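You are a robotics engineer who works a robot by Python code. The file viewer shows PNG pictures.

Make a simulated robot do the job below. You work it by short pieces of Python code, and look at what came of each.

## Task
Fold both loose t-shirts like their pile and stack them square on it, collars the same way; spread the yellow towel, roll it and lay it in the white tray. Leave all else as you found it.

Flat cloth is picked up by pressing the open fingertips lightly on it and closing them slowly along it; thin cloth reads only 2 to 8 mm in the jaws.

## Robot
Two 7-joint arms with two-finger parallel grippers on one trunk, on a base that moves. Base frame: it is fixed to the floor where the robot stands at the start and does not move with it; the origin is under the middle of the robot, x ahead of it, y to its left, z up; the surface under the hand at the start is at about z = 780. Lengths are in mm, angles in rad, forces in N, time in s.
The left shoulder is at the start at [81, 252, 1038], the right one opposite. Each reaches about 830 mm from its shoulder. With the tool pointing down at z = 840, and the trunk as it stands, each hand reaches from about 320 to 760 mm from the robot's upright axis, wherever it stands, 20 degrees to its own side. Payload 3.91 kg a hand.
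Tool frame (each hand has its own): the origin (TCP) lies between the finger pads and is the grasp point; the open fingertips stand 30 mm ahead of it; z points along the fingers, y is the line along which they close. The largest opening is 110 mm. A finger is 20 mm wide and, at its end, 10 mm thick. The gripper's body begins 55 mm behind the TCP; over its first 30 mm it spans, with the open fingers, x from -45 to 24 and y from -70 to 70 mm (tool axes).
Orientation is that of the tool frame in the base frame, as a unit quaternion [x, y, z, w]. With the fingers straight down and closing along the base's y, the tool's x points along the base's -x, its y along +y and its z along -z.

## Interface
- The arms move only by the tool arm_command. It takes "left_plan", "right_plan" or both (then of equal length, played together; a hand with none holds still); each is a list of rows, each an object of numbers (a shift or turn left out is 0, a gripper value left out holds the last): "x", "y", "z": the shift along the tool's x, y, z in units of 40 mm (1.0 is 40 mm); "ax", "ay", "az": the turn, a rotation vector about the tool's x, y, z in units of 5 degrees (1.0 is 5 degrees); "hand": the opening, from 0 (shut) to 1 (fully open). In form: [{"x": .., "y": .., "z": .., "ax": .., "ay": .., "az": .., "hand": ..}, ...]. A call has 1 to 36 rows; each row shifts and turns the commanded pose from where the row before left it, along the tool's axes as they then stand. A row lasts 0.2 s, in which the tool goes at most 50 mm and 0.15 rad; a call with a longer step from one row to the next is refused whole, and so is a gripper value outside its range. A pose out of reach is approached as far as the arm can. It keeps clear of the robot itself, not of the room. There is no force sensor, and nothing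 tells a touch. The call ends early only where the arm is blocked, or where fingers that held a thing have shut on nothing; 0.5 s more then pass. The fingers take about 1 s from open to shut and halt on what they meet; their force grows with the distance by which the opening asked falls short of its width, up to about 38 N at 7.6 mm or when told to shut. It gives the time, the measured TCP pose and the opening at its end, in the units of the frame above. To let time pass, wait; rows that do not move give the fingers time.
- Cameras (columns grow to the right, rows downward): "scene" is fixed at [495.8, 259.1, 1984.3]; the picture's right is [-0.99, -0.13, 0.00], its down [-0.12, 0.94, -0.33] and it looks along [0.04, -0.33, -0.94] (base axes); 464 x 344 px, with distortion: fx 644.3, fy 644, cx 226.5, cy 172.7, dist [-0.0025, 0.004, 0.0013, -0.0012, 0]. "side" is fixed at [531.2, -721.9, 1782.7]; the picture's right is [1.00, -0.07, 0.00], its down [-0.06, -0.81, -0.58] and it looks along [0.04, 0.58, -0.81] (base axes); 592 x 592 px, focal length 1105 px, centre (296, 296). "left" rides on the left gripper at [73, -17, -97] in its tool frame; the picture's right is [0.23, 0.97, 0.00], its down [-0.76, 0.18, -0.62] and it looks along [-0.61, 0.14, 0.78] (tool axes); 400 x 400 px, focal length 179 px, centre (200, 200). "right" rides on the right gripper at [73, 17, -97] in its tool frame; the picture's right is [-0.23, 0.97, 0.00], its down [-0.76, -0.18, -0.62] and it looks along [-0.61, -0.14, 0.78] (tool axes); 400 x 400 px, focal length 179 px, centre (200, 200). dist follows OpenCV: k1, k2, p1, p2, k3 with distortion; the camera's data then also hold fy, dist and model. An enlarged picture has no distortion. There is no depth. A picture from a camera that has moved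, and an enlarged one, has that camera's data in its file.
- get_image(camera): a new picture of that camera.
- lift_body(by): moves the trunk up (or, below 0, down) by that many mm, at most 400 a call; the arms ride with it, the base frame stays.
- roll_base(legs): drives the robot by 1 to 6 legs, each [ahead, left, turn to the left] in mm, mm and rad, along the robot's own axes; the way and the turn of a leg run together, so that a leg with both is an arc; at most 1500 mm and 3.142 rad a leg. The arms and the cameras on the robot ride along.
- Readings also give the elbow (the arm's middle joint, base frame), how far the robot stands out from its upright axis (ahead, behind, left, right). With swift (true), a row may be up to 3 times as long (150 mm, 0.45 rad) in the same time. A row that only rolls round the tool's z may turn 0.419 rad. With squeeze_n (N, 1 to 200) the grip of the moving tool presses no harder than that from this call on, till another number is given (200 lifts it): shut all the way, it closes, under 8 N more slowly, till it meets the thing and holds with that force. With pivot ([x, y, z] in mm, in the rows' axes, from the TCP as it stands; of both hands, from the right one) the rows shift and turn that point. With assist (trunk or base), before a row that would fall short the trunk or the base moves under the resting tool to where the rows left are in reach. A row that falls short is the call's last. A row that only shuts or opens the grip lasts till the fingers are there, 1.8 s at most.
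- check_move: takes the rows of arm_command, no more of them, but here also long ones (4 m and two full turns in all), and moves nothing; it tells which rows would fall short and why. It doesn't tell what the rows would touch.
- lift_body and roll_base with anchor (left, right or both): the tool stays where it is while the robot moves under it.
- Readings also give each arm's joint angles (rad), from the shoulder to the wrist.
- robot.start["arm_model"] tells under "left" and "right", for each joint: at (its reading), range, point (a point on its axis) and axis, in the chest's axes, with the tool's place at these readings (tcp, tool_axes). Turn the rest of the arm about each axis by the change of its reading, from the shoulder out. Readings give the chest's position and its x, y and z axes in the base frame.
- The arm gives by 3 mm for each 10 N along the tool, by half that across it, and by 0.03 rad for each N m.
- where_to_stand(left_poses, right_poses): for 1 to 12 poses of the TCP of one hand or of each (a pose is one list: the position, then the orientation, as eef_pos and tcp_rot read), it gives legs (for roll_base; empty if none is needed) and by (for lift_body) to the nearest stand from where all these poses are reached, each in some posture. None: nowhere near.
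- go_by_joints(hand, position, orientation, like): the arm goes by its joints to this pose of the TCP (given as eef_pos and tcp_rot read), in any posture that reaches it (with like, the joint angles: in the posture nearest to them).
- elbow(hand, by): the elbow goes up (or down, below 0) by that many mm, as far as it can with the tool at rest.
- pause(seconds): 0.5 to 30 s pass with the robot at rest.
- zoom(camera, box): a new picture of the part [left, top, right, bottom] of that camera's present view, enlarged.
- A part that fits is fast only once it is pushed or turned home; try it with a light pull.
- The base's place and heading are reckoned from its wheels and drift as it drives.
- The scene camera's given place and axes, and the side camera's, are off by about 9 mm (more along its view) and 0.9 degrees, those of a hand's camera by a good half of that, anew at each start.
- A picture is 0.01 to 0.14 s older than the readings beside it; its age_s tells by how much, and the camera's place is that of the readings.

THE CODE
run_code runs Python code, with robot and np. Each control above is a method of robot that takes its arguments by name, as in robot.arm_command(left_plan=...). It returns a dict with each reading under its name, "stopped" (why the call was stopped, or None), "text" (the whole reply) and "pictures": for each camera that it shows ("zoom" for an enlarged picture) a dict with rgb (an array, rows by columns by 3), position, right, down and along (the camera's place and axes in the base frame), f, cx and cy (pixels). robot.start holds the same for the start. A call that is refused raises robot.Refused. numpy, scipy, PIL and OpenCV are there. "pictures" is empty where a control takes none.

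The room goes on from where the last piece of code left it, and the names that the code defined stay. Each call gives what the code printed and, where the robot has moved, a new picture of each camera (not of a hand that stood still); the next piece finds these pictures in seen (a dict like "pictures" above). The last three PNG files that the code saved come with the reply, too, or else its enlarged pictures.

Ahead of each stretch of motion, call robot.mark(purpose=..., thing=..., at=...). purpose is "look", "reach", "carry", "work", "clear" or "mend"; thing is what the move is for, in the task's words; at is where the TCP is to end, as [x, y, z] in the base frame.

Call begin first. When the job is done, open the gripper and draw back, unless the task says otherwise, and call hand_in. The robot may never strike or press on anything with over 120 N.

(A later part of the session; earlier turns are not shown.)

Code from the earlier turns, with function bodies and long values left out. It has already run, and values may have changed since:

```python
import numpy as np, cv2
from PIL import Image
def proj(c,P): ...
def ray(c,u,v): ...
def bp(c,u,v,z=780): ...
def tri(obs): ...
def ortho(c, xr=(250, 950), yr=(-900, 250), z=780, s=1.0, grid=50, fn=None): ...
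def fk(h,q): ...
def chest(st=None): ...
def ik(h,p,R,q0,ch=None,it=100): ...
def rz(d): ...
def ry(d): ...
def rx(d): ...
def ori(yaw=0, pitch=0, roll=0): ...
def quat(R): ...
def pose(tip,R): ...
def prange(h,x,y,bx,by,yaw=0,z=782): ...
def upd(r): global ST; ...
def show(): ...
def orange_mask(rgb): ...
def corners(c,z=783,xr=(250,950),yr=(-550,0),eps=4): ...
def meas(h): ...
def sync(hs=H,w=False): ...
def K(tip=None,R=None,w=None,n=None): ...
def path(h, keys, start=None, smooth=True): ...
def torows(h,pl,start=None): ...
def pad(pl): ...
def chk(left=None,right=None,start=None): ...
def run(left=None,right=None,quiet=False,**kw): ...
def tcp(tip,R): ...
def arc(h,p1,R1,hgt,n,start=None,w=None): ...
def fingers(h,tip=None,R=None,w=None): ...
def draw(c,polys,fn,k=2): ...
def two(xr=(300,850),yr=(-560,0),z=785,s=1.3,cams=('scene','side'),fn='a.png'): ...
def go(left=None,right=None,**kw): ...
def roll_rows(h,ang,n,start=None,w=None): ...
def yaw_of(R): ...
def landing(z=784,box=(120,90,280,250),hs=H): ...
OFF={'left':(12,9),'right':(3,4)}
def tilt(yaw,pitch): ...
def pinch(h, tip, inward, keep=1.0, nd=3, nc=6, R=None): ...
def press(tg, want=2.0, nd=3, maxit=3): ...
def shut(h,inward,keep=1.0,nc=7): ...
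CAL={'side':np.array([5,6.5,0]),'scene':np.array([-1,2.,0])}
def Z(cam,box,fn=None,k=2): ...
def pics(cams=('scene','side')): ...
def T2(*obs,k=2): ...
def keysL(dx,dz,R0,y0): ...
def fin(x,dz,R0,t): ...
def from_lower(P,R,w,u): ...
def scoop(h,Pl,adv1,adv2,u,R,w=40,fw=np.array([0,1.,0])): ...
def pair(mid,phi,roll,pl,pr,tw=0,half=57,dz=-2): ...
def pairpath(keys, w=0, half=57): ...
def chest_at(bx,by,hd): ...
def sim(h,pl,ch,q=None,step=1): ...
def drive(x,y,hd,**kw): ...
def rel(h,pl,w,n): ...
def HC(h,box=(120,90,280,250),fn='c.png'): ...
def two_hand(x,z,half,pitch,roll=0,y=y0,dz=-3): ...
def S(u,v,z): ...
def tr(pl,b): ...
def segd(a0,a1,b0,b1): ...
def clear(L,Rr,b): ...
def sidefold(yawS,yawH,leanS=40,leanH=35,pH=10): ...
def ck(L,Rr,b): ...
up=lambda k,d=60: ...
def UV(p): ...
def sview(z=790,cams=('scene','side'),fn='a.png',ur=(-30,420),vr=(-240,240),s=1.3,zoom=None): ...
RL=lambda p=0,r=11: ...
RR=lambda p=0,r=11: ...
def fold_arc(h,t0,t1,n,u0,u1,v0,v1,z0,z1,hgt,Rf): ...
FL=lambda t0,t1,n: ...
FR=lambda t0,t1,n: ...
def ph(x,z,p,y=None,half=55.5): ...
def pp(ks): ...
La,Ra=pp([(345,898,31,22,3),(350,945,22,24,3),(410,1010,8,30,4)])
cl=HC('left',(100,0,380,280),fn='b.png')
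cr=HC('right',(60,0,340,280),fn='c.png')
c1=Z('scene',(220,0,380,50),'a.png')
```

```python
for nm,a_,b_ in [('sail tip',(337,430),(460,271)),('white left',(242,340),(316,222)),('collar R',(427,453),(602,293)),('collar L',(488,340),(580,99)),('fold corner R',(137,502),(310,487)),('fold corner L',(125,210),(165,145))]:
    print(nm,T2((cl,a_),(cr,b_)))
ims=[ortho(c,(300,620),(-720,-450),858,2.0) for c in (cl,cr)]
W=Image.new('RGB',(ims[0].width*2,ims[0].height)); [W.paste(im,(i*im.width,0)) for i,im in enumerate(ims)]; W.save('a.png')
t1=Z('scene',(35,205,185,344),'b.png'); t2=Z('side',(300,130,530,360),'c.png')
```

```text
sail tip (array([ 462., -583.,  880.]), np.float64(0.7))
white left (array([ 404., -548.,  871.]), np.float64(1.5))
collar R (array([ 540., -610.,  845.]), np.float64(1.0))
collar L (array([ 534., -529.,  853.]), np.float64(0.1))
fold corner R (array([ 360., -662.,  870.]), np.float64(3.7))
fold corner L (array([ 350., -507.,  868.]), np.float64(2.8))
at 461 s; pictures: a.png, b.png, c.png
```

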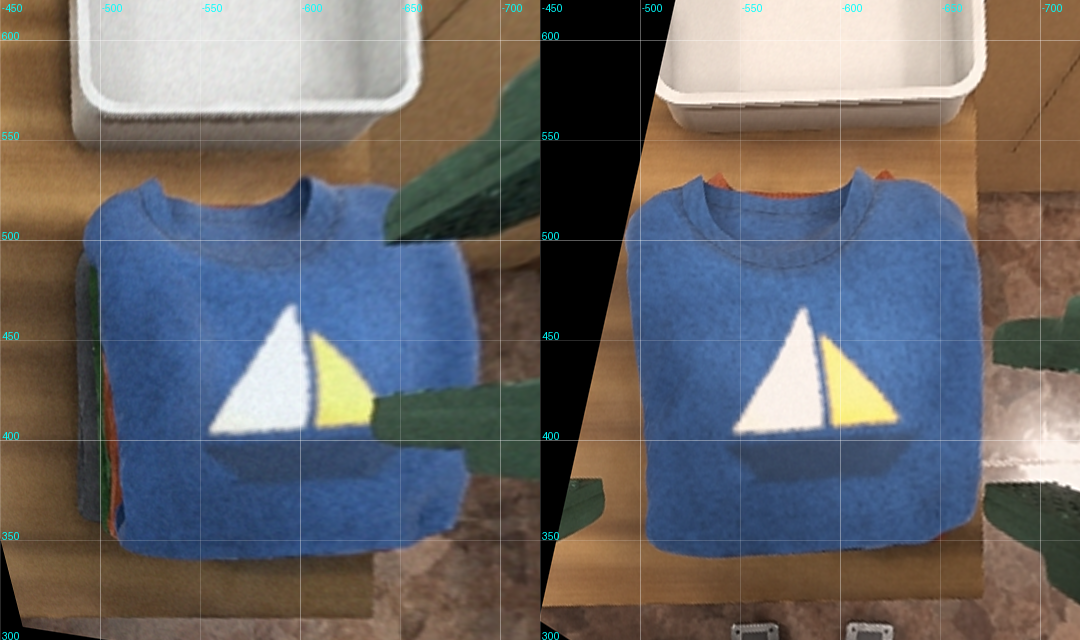

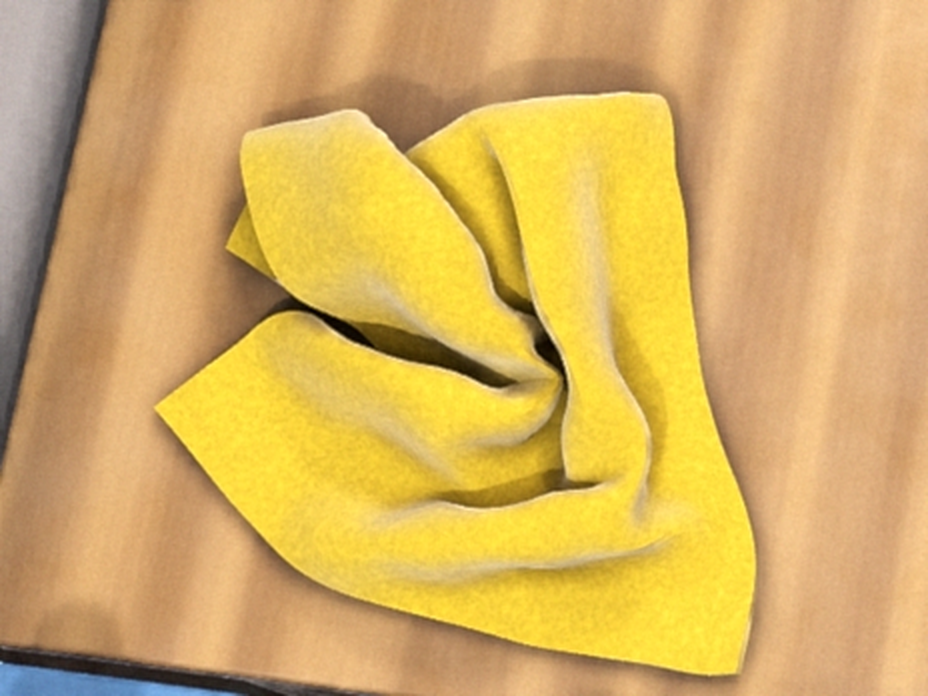

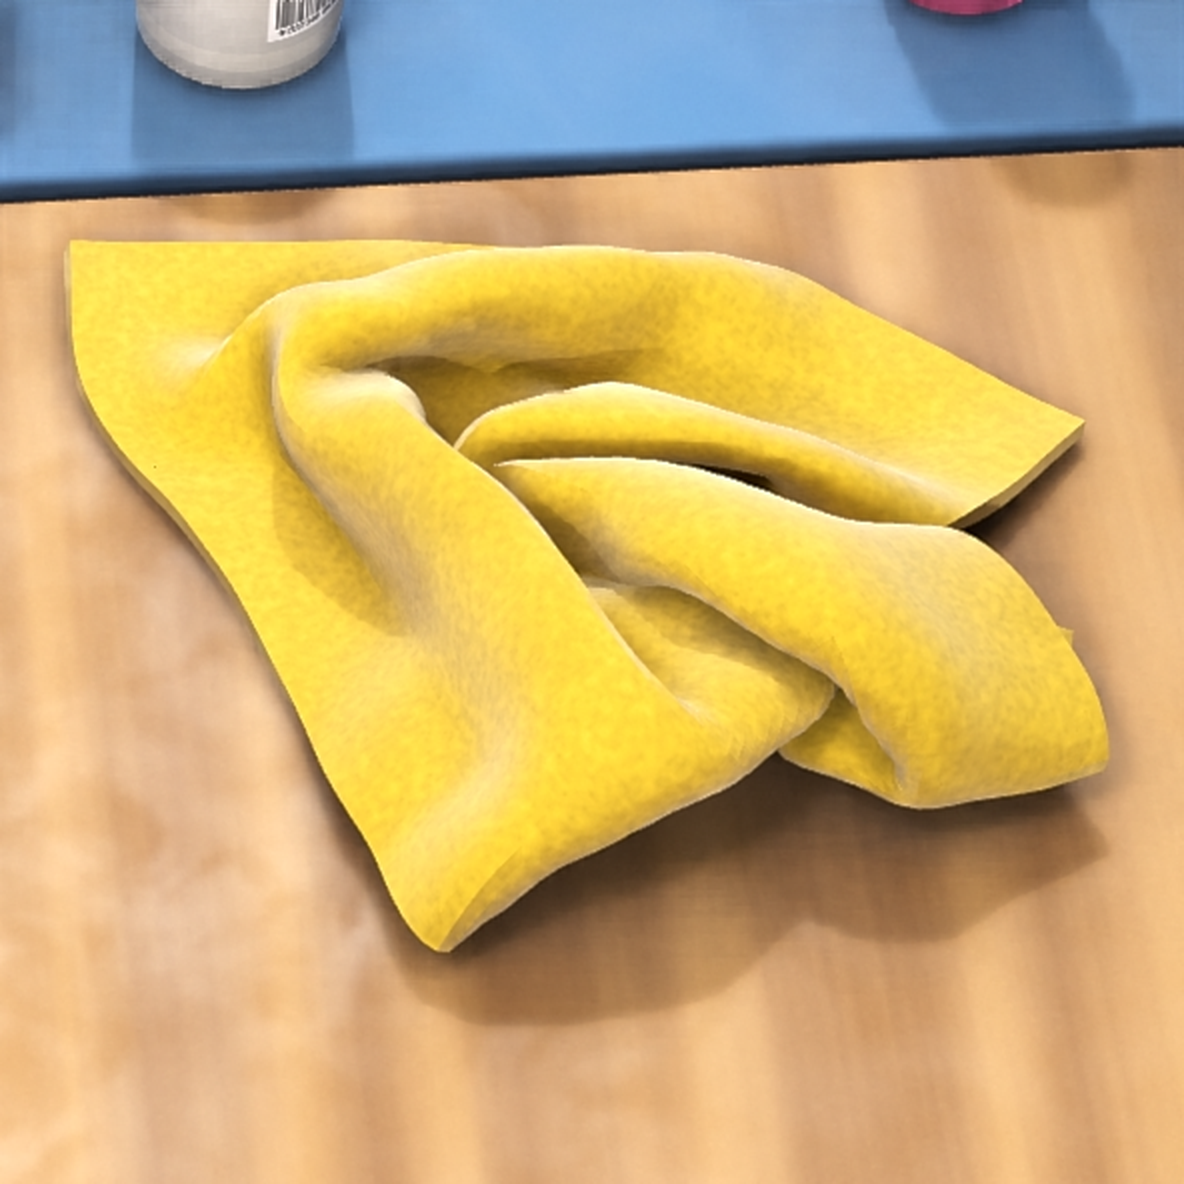

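```python
for nm,a_,b_ in [('C1',(738,673),(72,241)),('C2',(155,406),(1084,422)),('C3',(226,247),(1072,632)),('fold',(664,97),(443,950)),('edge bend',(300,570),(800,277)),('long edge dip',(275,315),(950,524))]:
    print(nm,T2((t1,a_),(t2,b_)))
print('short edge',[np.round(bp(t1,u/2,v/2,783)) for u,v in ((738,673),(620,660),(480,628),(350,595),(280,555),(215,475),(155,406))])
Pl=dict(pics(['left'])['left']); Pr=dict(pics(['right'])['right'])
tl=HC('left',(240,70,400,230),'a.png'); tr_=HC('right',(260,0,400,150),'b.png')
n1=Z('side',(230,0,550,200),'c.png')
```

```text
C1 (array([619., 177., 785.]), np.float64(1.3))
C2 (array([849., 109., 781.]), np.float64(0.3))
C3 (array([834.,  47., 783.]), np.float64(0.5))
fold (array([682., -31., 786.]), np.float64(1.6))
edge bend (array([788., 161., 777.]), np.float64(3.4))
long edge dip (array([809.,  72., 793.]), np.float64(0.4))
short edge [array([618., 177., 783.]), array([661., 178., 783.]), array([714., 173., 783.]), array([763., 168., 783.]), array([791., 157., 783.]), array([821., 132., 783.]), array([848., 110., 783.])]
at 461 s; pictures: a.png, b.png, c.png
```

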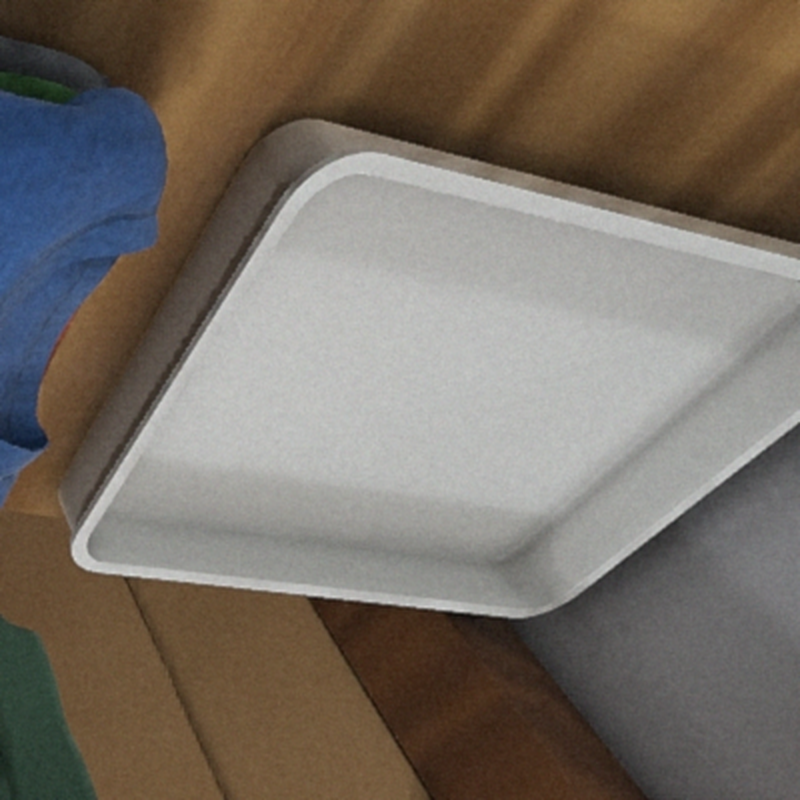

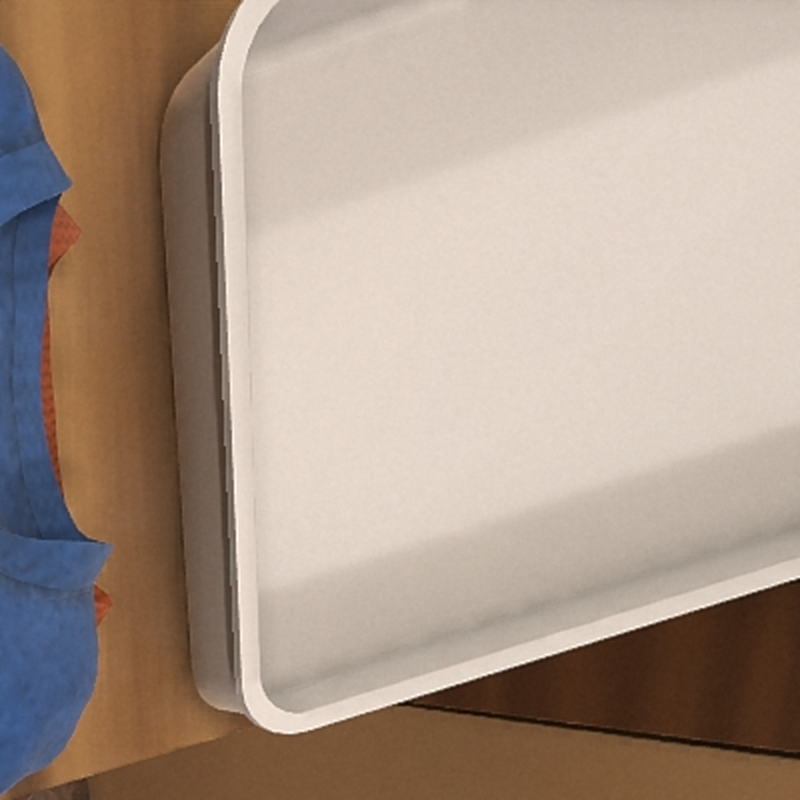

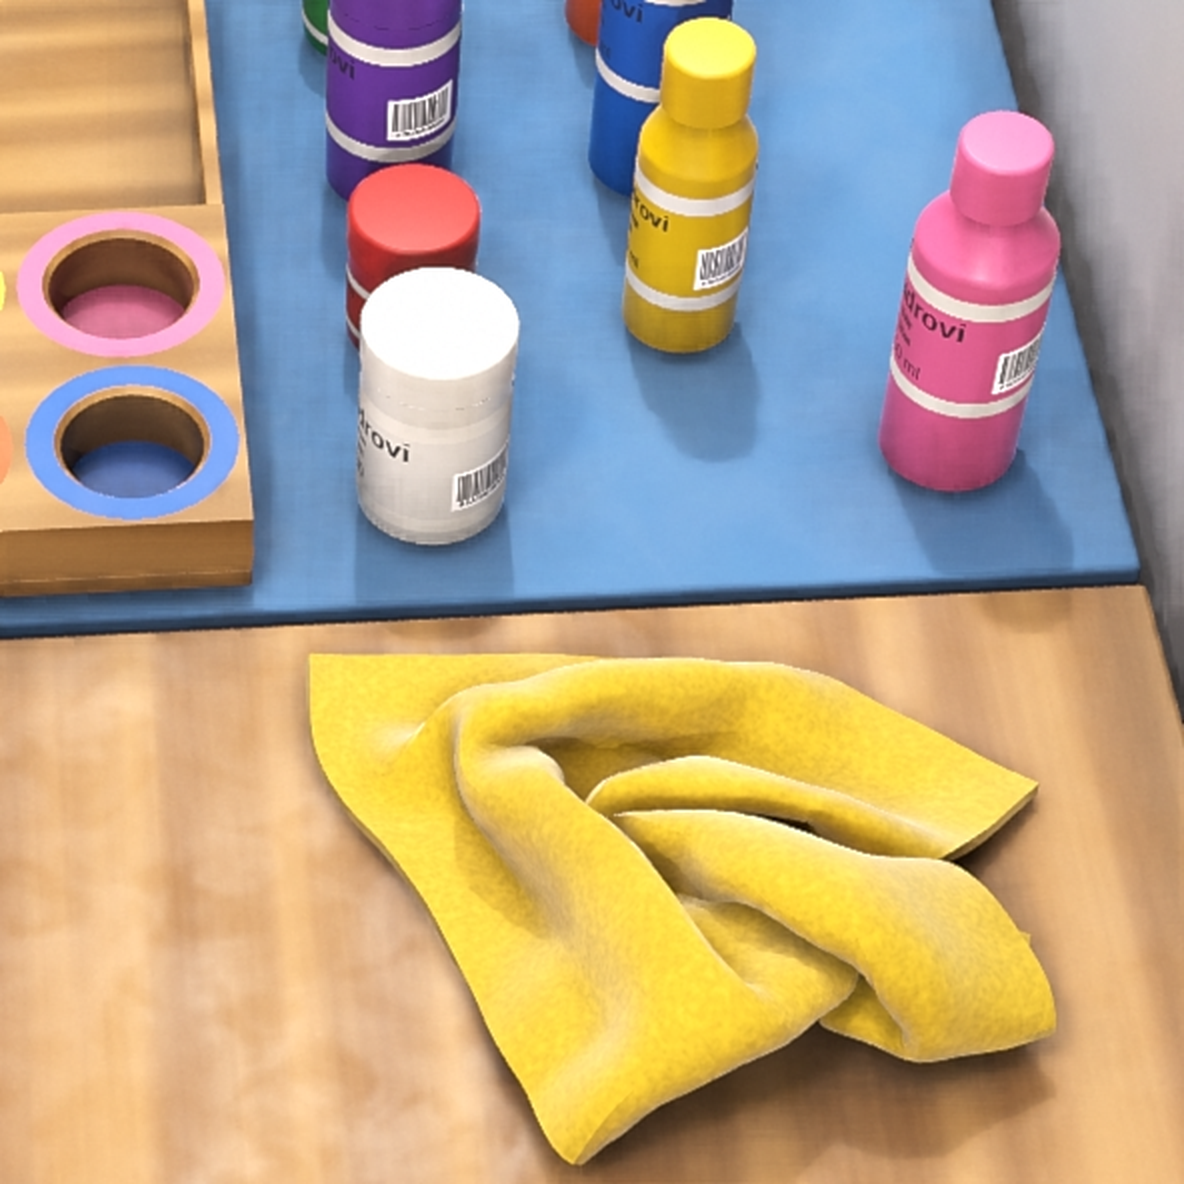

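```python
show()
zt=790
for nm,(u,v) in dict(table_edge=(600,592),jar_front=(432,543),pink_front=(950,490),box_corner=(250,583),yellow_front=(680,351)).items(): print(nm,np.round(bp(n1,u/2,v/2,zt)))
def ht(c,uv,y):
    a=bp(c,uv[0]/2,uv[1]/2,800); b_=bp(c,uv[0]/2,uv[1]/2,900); t=(y-a[1])/(b_[1]-a[1]); return np.round(a+(b_-a)*t)
print('jar top',ht(n1,(440,378),bp(n1,216,271.5,zt)[1]),'box top',ht(n1,(250,520),bp(n1,125,291.5,zt)[1]),'pink top',ht(n1,(1007,140),bp(n1,475,245,zt)[1]+22))
print('tray near-right rim',T2((tl,(76,562)),(tr_,(262,724))))
for z in (820,830):
    print(z,'L',[np.round(bp(tl,u/2,v/2,z))[:2] for u,v in ((340,160),(800,270),(76,562),(545,614),(180,385),(680,520))],'R',[np.round(bp(tr_,u/2,v/2,z))[:2] for u,v in ((232,100),(262,724),(800,570))])
```

```text
left tip [ 409.7 -528.9 1010.3] z [ 0.14 -0.19 -0.97] y [0.99 0.03 0.14] w 30.0 q [ 2.53  0.47 -1.46  1.78  1.86 -1.55 -0.19]
right tip [ 410.9 -640.1 1004.8] z [ 0.14  0.19 -0.97] y [ 0.99 -0.03  0.13] w 28.5 q [ 2.54  0.53 -1.5   1.81 -1.26  1.52 -0.23]
t 461.1 base [-75.8, -574.5, -0.007] chest [-12.5, -573.0, 1049.0] stopped None
table_edge [717. 194. 790.]
jar_front [664. 219. 790.]
pink_front [840. 231. 790.]
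box_corner [603. 206. 790.]
yellow_front [758. 303. 790.]
jar top [664. 219. 865.] box top [603. 206. 820.] pink top [843. 253. 922.]
tray near-right rim (array([ 587., -672.,  840.]), np.float64(0.9))
820 L [array([ 600., -503.]), array([ 810., -496.]), array([ 601., -688.]), array([ 889., -680.]), array([ 596., -590.]), array([ 897., -609.])] R [array([ 593., -515.]), array([ 599., -677.]), array([ 780., -675.])]
830 L [array([ 593., -500.]), array([ 795., -494.]), array([ 593., -680.]), array([ 872., -672.]), array([ 588., -585.]), array([ 880., -603.])] R [array([ 587., -517.]), array([ 594., -674.]), array([ 769., -673.])]
at 461 s; pictures: none, as the robot has not moved
```

```python
b=(0,55,0)
RC=ori(15,28)
ck([(np.array([450,290,950.]),tilt(-90,0),40)],[(np.array([620,135,850.]),RC,42),(np.array([645,150,784.]),RC,42),(np.array([560,60,820.]),ori(35,15),0),(np.array([470,-40,820.]),ori(50,5),0)],b)
robot.mark(purpose='reach',thing='yellow towel',at=[632,146,810])
drive(*b)
```

```text
every row is in reach
left tip [ 483.3   93.2 1010.2] z [ 0.14 -0.19 -0.97] y [0.99 0.03 0.14] w 30.0 q [ 2.53  0.47 -1.46  1.78  1.86 -1.55 -0.19]
right tip [ 485.   -18.1 1005.2] z [ 0.14  0.19 -0.97] y [ 0.99 -0.02  0.14] w 28.5 q [ 2.54  0.53 -1.5   1.82 -1.27  1.52 -0.23]
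t 467.2 base [-2.1, 44.7, 0.002] chest [61.4, 46.0, 1048.8] stopped None
at 467 s; pictures: scene, right, left, side
```

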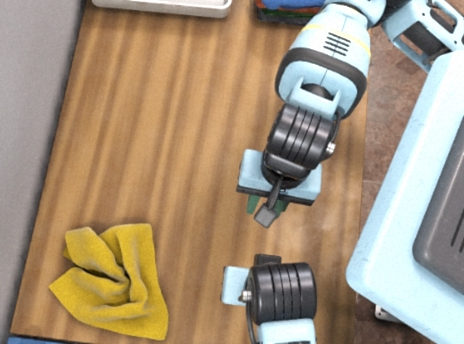

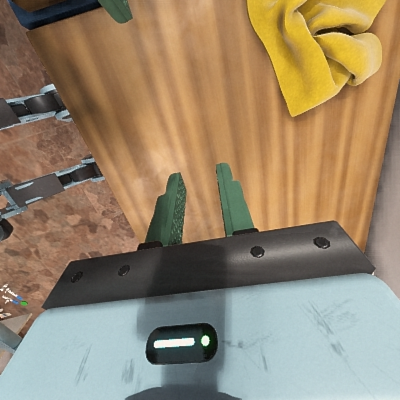

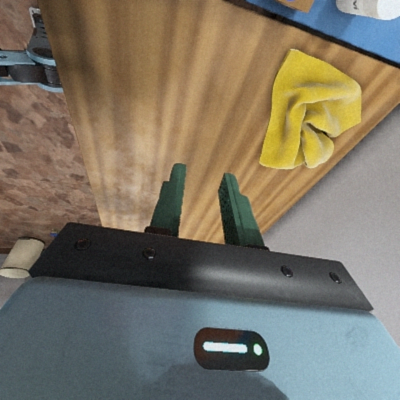

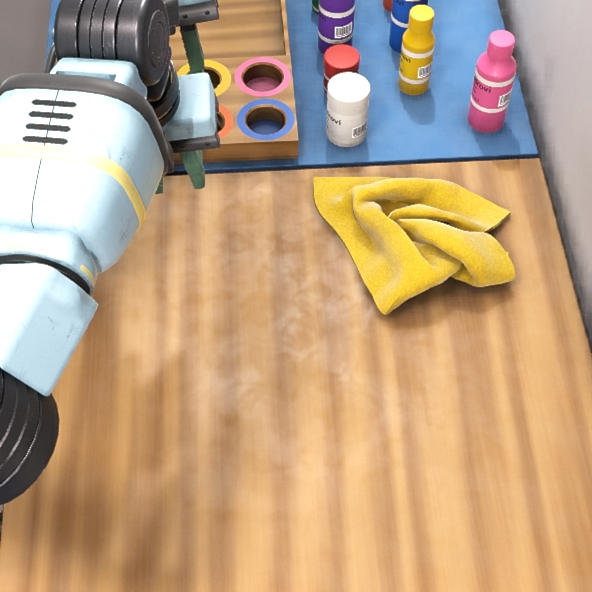

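```python
go(path('left',[K((470,310,1000),rx(-12)@tilt(-90,8),42,n=10)]),path('right',[K((590,80,900),ori(-10,22),42,n=13),K((641,146,815),RC,42,n=5)]))
landing(786,hs=('right',)); c1=Z('scene',(120,260,260,344)); draw(c1,[(f,'cyan') for f in fingers('right')],'a.png')
Image.fromarray(pics(['left'])['left']['rgb']).resize((800,800),Image.LANCZOS).save('c.png')
```

```text
left tip [ 469.3  309.7 1000.4] err [-0.7 -0.3  0.4] rot err 0.3 w 41.1 q [ 2.48  1.06 -1.41  1.96  1.9  -1.66 -0.58]
right tip [641.1 145.5 814.2] err [ 0.1 -0.5 -0.8] rot err 0.1 w 40.3 q [ 2.22 -0.06 -1.77  1.17 -1.87  1.15 -2.06]
t 471.3 chest [61.2, 45.9, 1050.0]
at 471 s; pictures: scene, right, left, side, b.png, a.png, c.png
```

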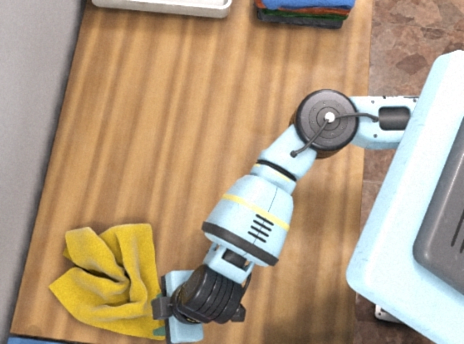

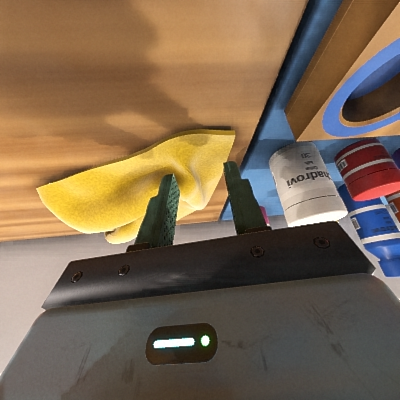

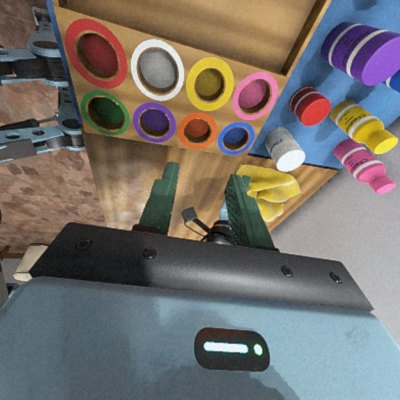

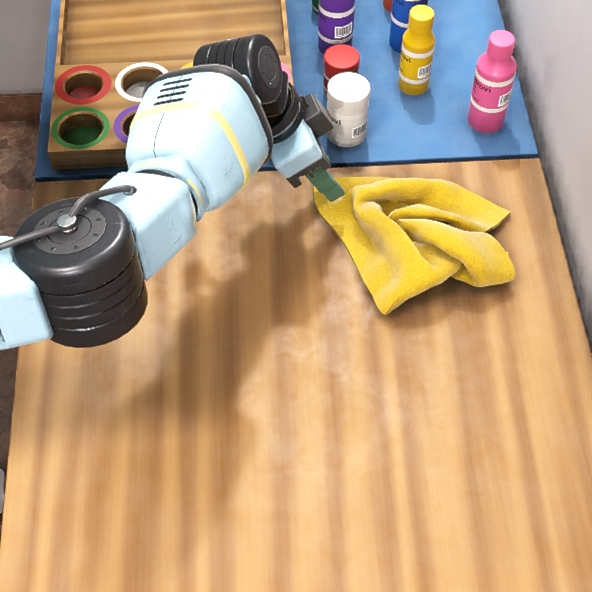

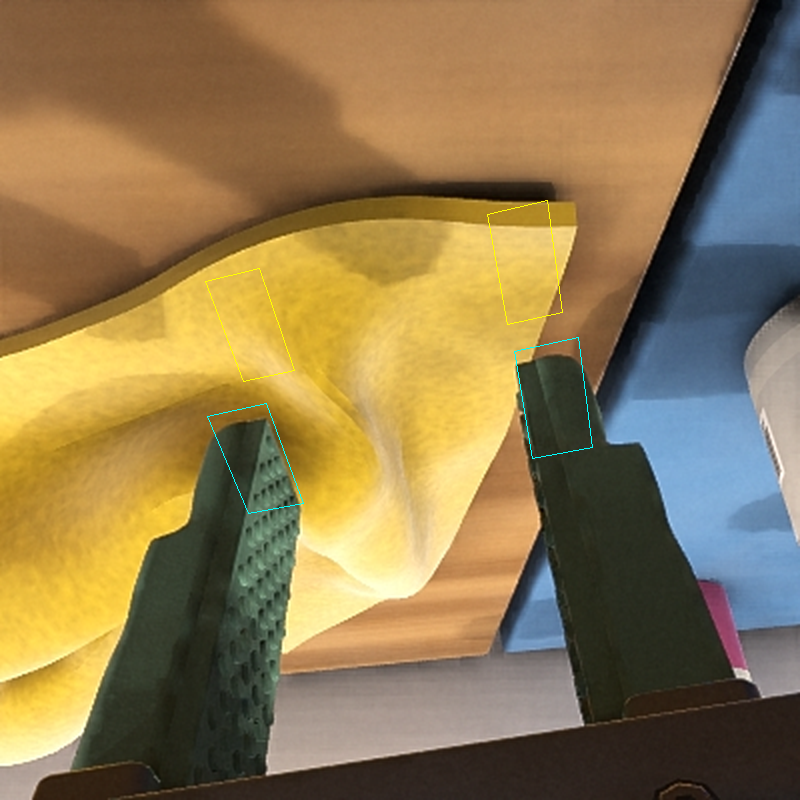

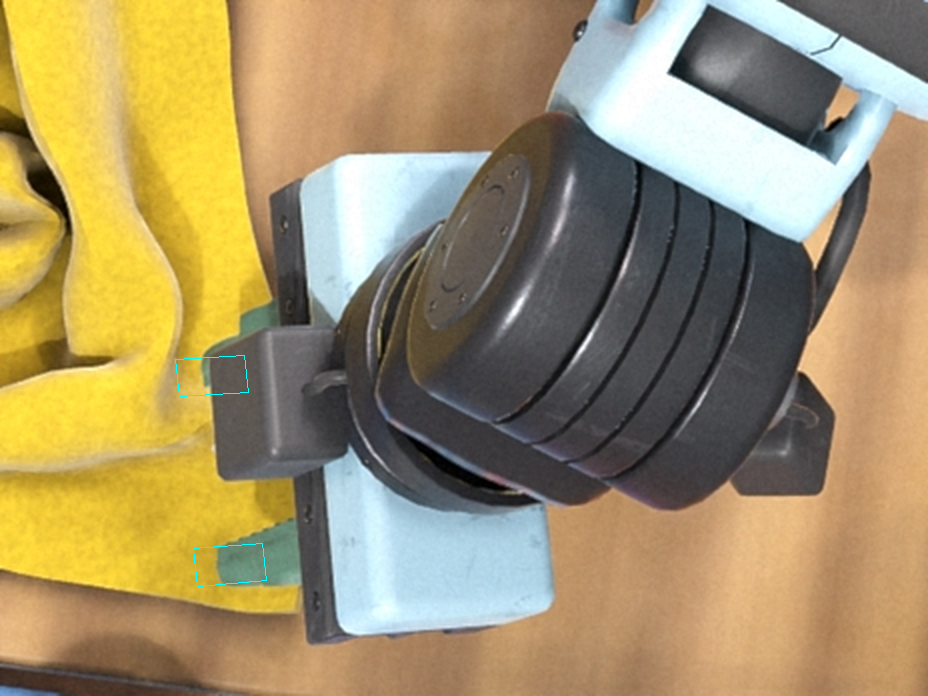

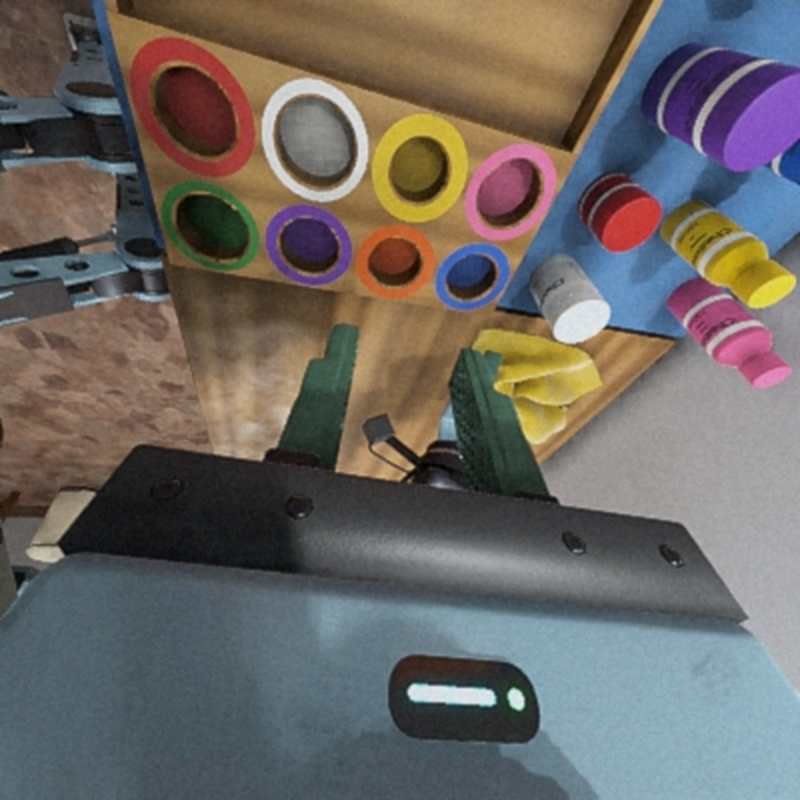

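```python
run(None,path('right',[K((650,148,797),n=2)]),quiet=True)
press({'right':(650,148,783)},nd=2)
go(None,shut('right',(0.26,-0.97),keep=0.8))
c4=HC('right',(100,80,300,280),fn='b.png')
```

```text
held back {'right': np.float64(0.1)} {'right': np.float64(783.1)}
held back {'right': np.float64(1.8)} {'right': np.float64(782.3)}
right tip [653.5 132.9 782.1] err [-0.5 -0.4  1.6] rot err 0.2 w 6.7 q [ 2.17 -0.04 -1.8   1.14 -1.9   1.09 -2.08]
t 475.2 chest [60.9, 46.0, 1050.0]
at 475 s; pictures: scene, right, side, b.png
```

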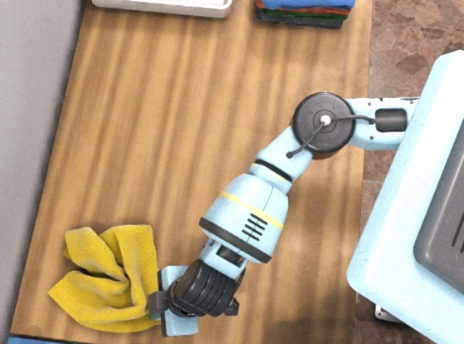

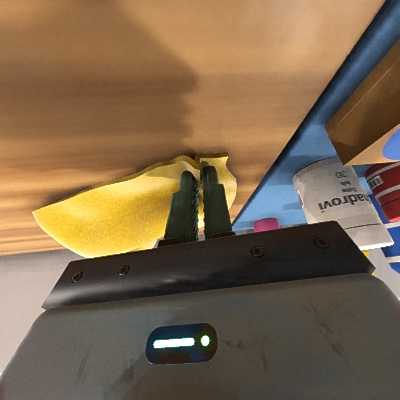

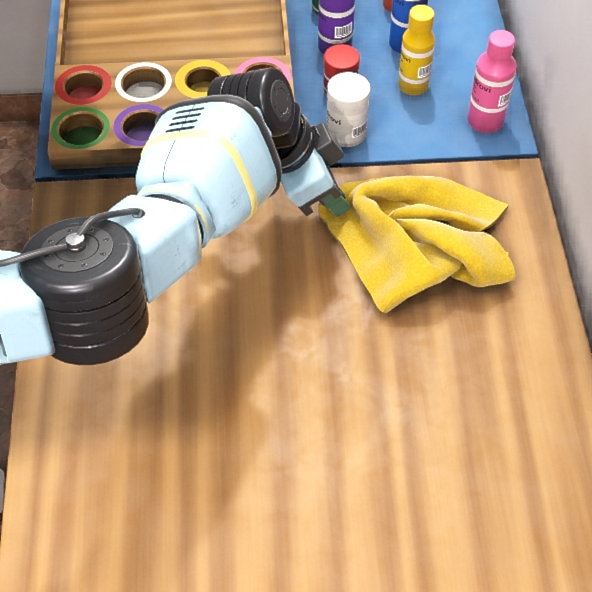

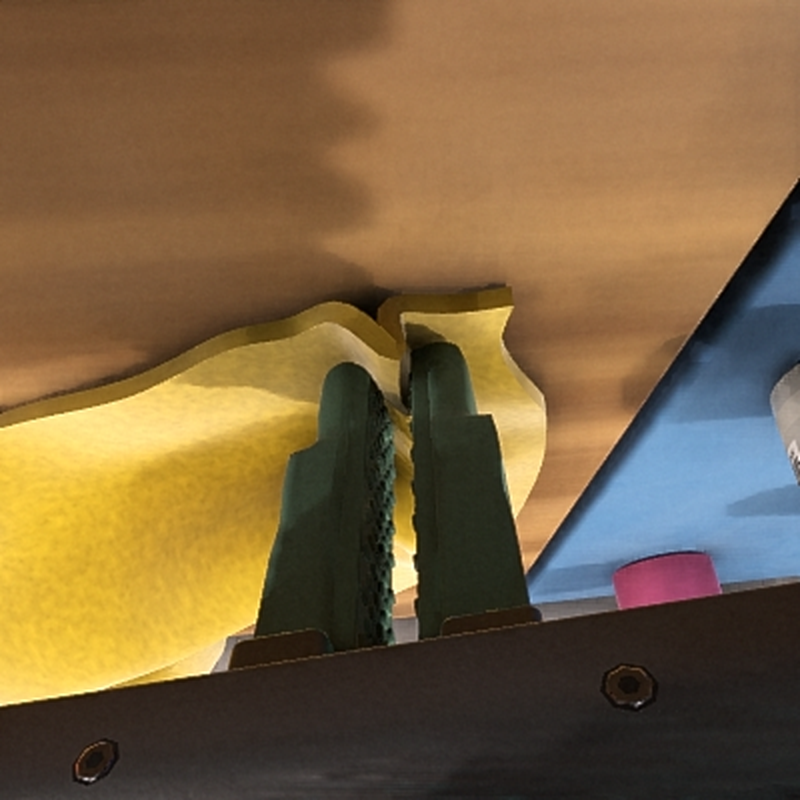

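```python
robot.mark(purpose='work',thing='yellow towel',at=[455,-50,835])
go(None,path('right',[K((625,105,797),ori(20,25),n=3),K((550,35,803),ori(35,15),n=5),K((455,-50,805),ori(50,4),n=6)]))
two((380,880),(-250,220),785,1.3)
t1=Z('scene',(100,170,300,344),'b.png'); t2=Z('side',(150,160,450,460),'c.png')
```

```text
right tip [454.4 -51.3 804.8] err [-0.6 -1.3 -0.2] rot err 0.4 w 5.9 q [ 2.32  0.56 -1.8   2.02 -1.54  1.32 -2.57]
t 478.5 chest [61.1, 45.7, 1048.9]
at 482 s; pictures: scene, right, side, a.png, b.png, c.png
```

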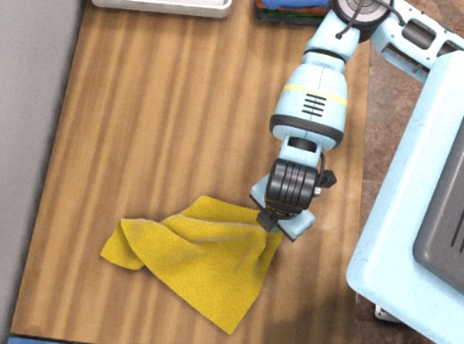

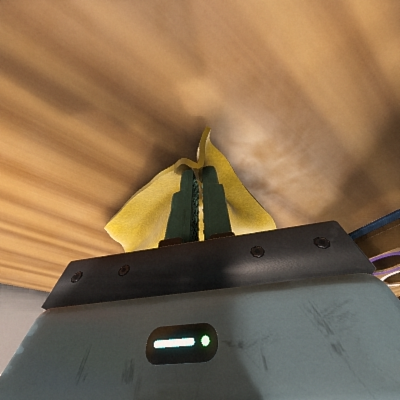

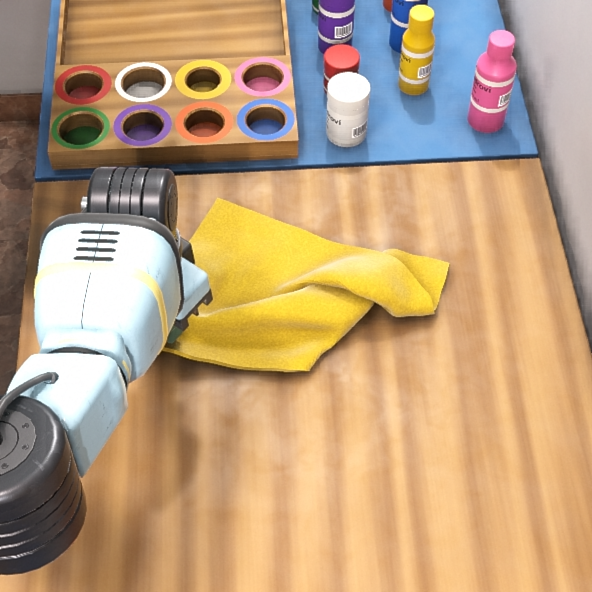

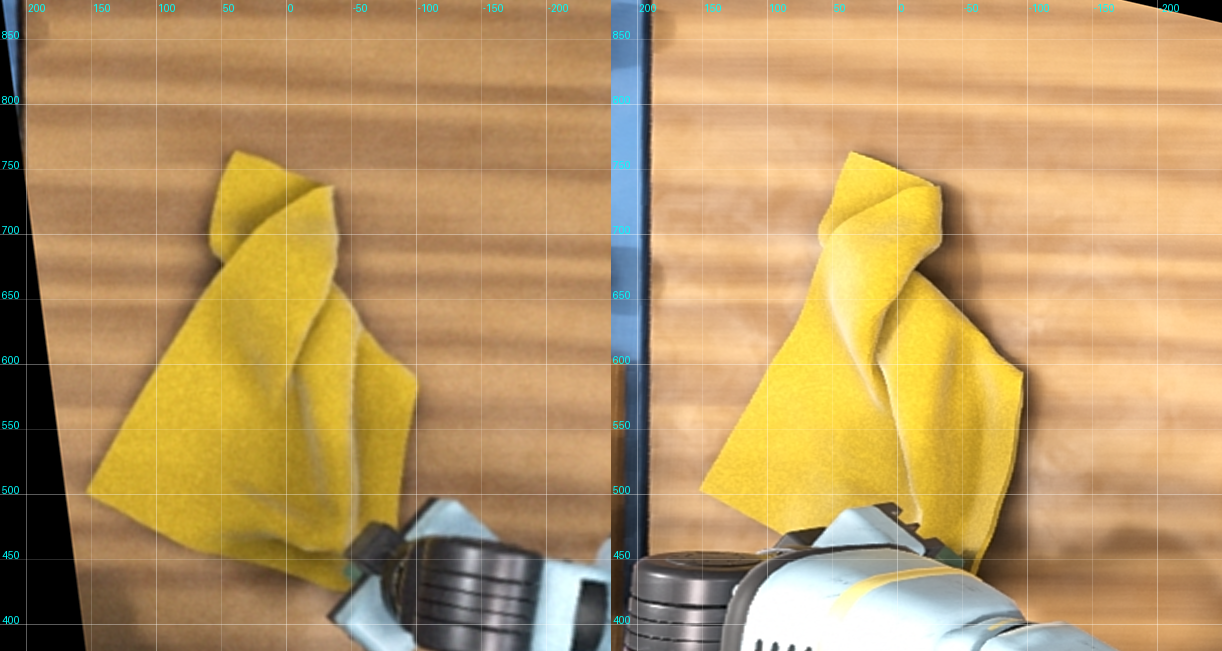

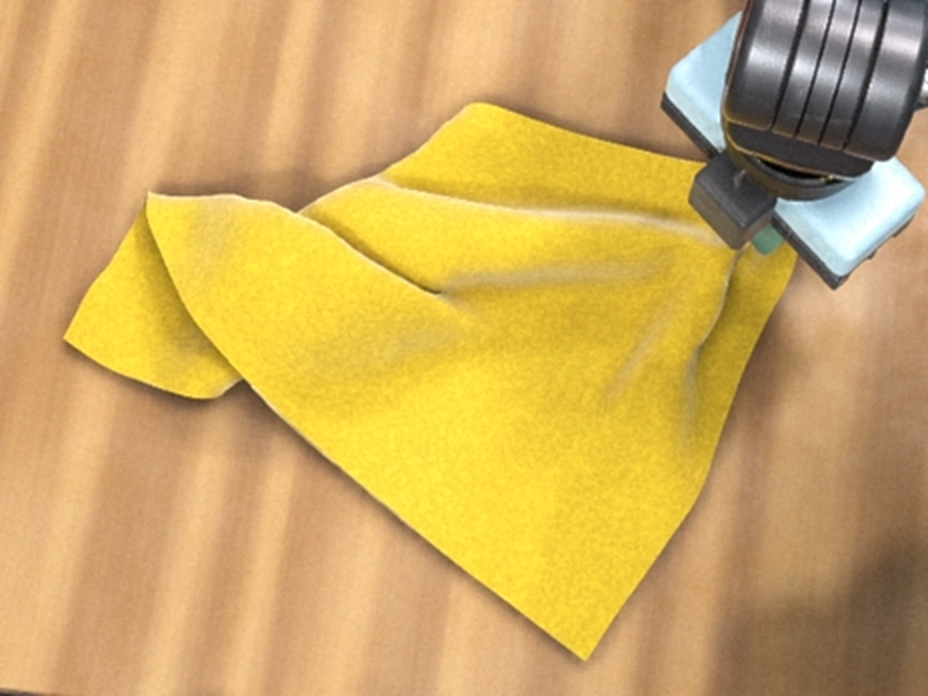

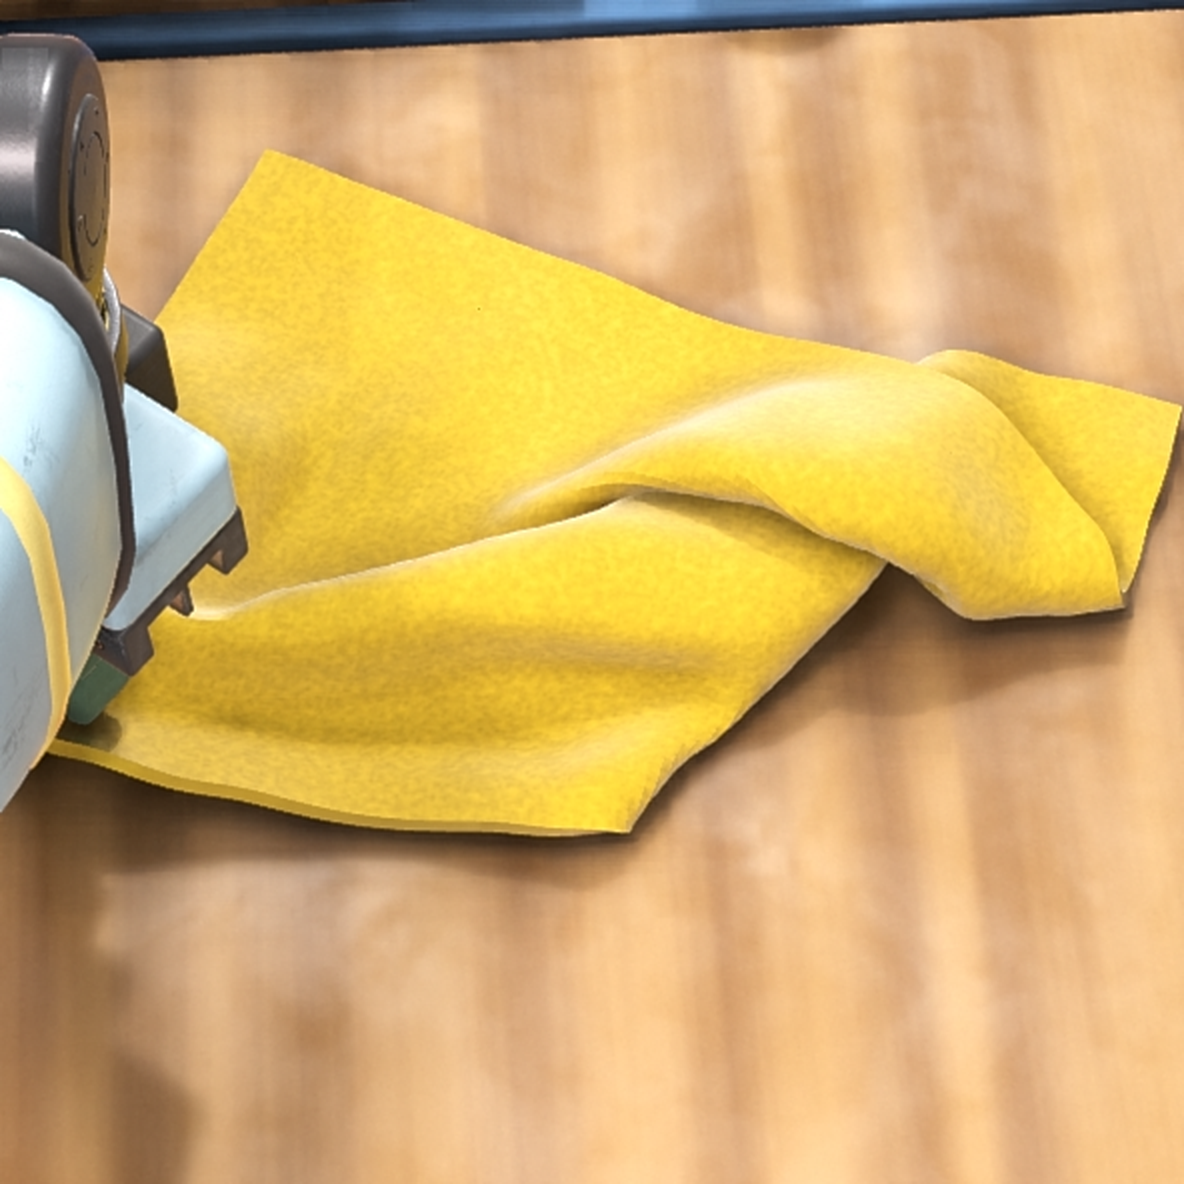

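```python
show()
two((300,900),(-300,300),783,1.5)
```

```text
left tip [ 469.3  309.7 1000.4] z [ 0.14 -0.2  -0.97] y [0.99 0.03 0.14] w 41.1 q [ 2.48  1.06 -1.41  1.96  1.9  -1.66 -0.58]
right tip [454.4 -51.3 804.8] z [ 0.05  0.06 -1.  ] y [-0.76  0.65  0.  ] w 5.9 q [ 2.32  0.56 -1.8   2.02 -1.54  1.32 -2.57]
t 478.5 base [-2.2, 44.8, 0.002] chest [61.1, 45.7, 1048.9] stopped None
at 482 s; pictures: a.png
```

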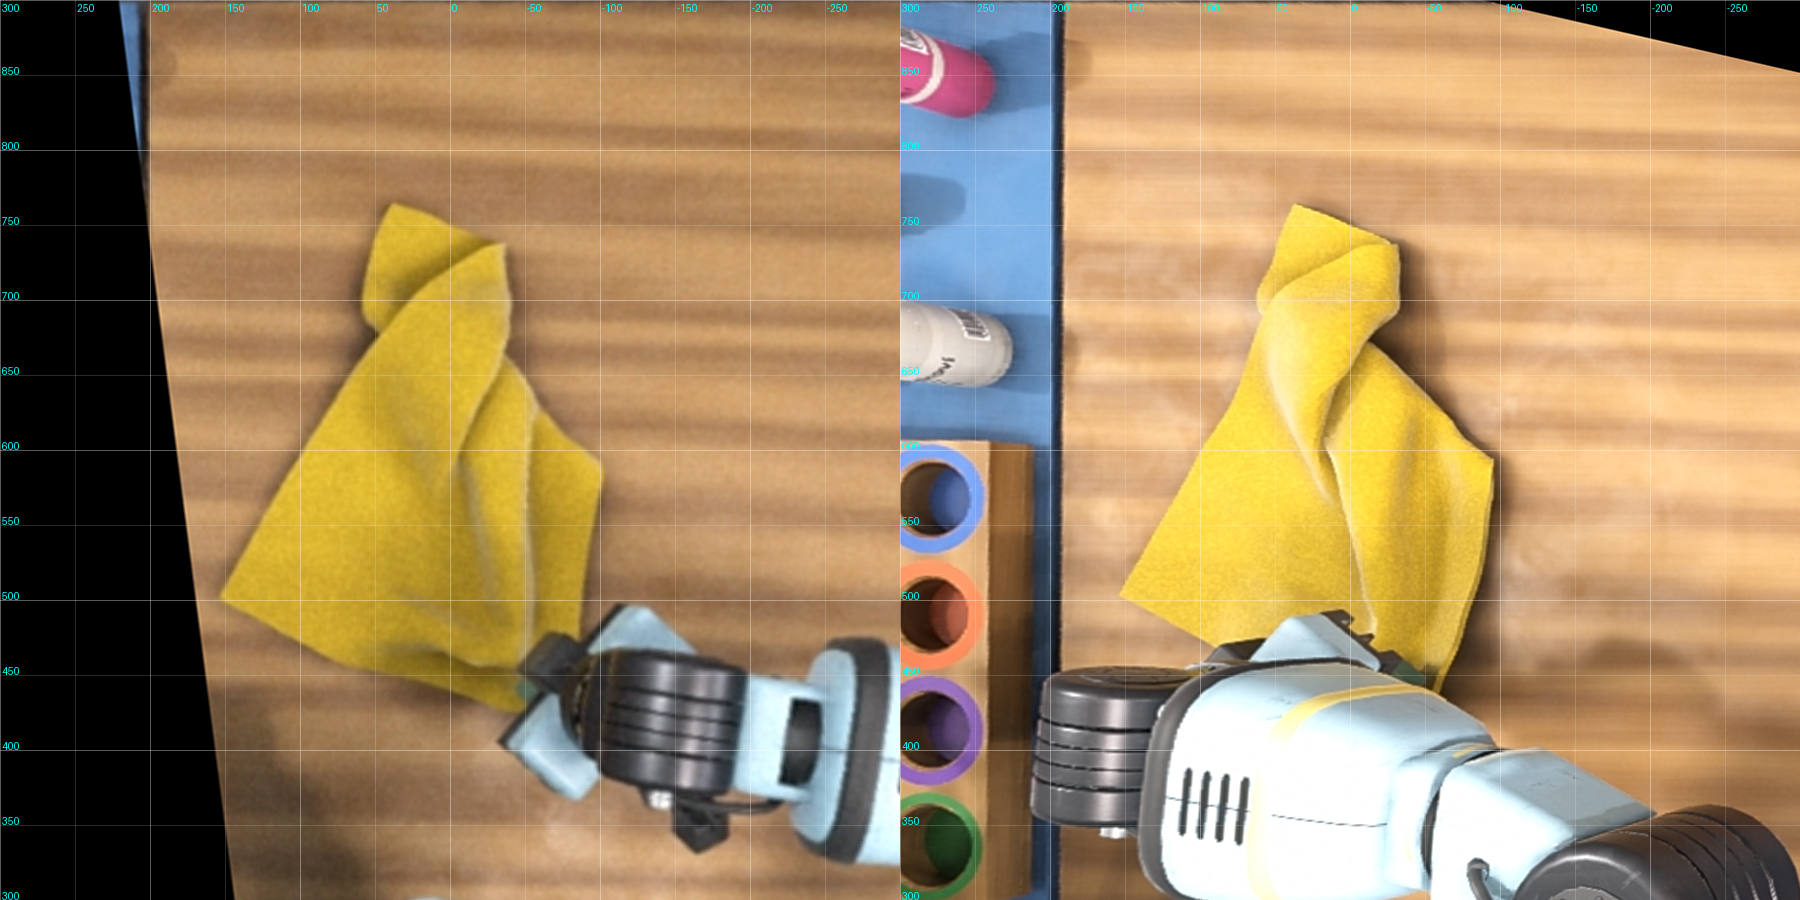

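```python
p=pics(['scene','side','left','right'])
W=Image.new('RGB',(1600,800))
W.paste(Image.fromarray(p['left']['rgb']).resize((800,800)),(0,0)); W.paste(Image.fromarray(p['right']['rgb']).resize((800,800)),(800,0)); W.save('a.png')
W=Image.new('RGB',(928+688,688))
W.paste(Image.fromarray(p['scene']['rgb']).resize((928,688)),(0,0)); W.paste(Image.fromarray(p['side']['rgb']).resize((688,688)),(928,0)); W.save('b.png')
print(CAL,OFF)
print(robot.start['arm_model'])
```

```text
{'side': array([5. , 6.5, 0. ]), 'scene': array([-1.,  2.,  0.])} {'left': (5, 8), 'right': (3, 4)}
{'left': {'at': [2.6529, 0.55955, -1.74027, 1.42506, 1.9724, -1.7291, 0.85416], 'range': [[-1.15192, 2.96706], [-0.40143, 2.56563], [-2.56563, 2.56563], [0.03491, 2.51327], [-2.86234, 2.86234], [-2.00713, 2.00713], [-3.00197, 3.00197]], 'point': [[20.0, 182.0, 0.0], [20.0, 252.0, 0.0], [59.7, 305.0, 74.7], [164.3, 403.6, 260.5], [218.4, 349.3, 329.0], [312.0, 192.7, 430.7], [342.4, 192.7, 384.9]], 'axis': [[0.0, -1.0, 0.0], [-0.8829, 0.0, 0.4695], [-0.3979, -0.5308, -0.7483], [0.8282, 0.143, -0.5418], [-0.4482, 0.7495, -0.4873], [-0.6334, -0.6509, -0.4185], [-0.5523, 0.0014, 0.8336]], 'slides': [False, False, False, False, False, False, False], 'tcp': [417.0, 192.5, 272.4], 'tool_axes': [[-0.8336, 0.0078, -0.5523], [0.0073, 1.0, 0.0031], [0.5523, -0.0014, -0.8336]]}, 'right': {'at': [2.64627, 0.91525, -1.56853, 2.21203, -1.08943, 1.69646, -1.81322], 'range': [[-1.15192, 2.96706], [-0.40143, 2.56563], [-2.56563, 2.56563], [0.03491, 2.51327], [-2.86234, 2.86234], [-2.00713, 2.00713], [-3.00197, 3.00197]], 'point': [[20.0, -182.0, 0.0], [20.0, -252.0, 0.0], [48.9, -331.1, 53.5], [127.7, -497.5, 199.5], [153.9, -411.0, 248.4], [180.4, -209.9, 298.3], [210.6, -209.6, 252.3]], 'axis': [[0.0, -1.0, 0.0], [0.8798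, 0.0, -0.4753], [0.2898, -0.7927, 0.5364], [-0.8806, -0.0014, 0.4738], [0.127, 0.9627, 0.2389], [-0.8123, 0.2392, -0.532], [0.5489, 0.0048, -0.8359]], 'slides': [False, False, False, False, False, False, False], 'tcp': [284.7, -209.0, 139.5], 'tool_axes': [[-0.8359, -0.0009, -0.5489], [-0.0034, 1.0, 0.0035], [0.5489, 0.0048, -0.8359]]}}
at 482 s; pictures: a.png, b.png
```

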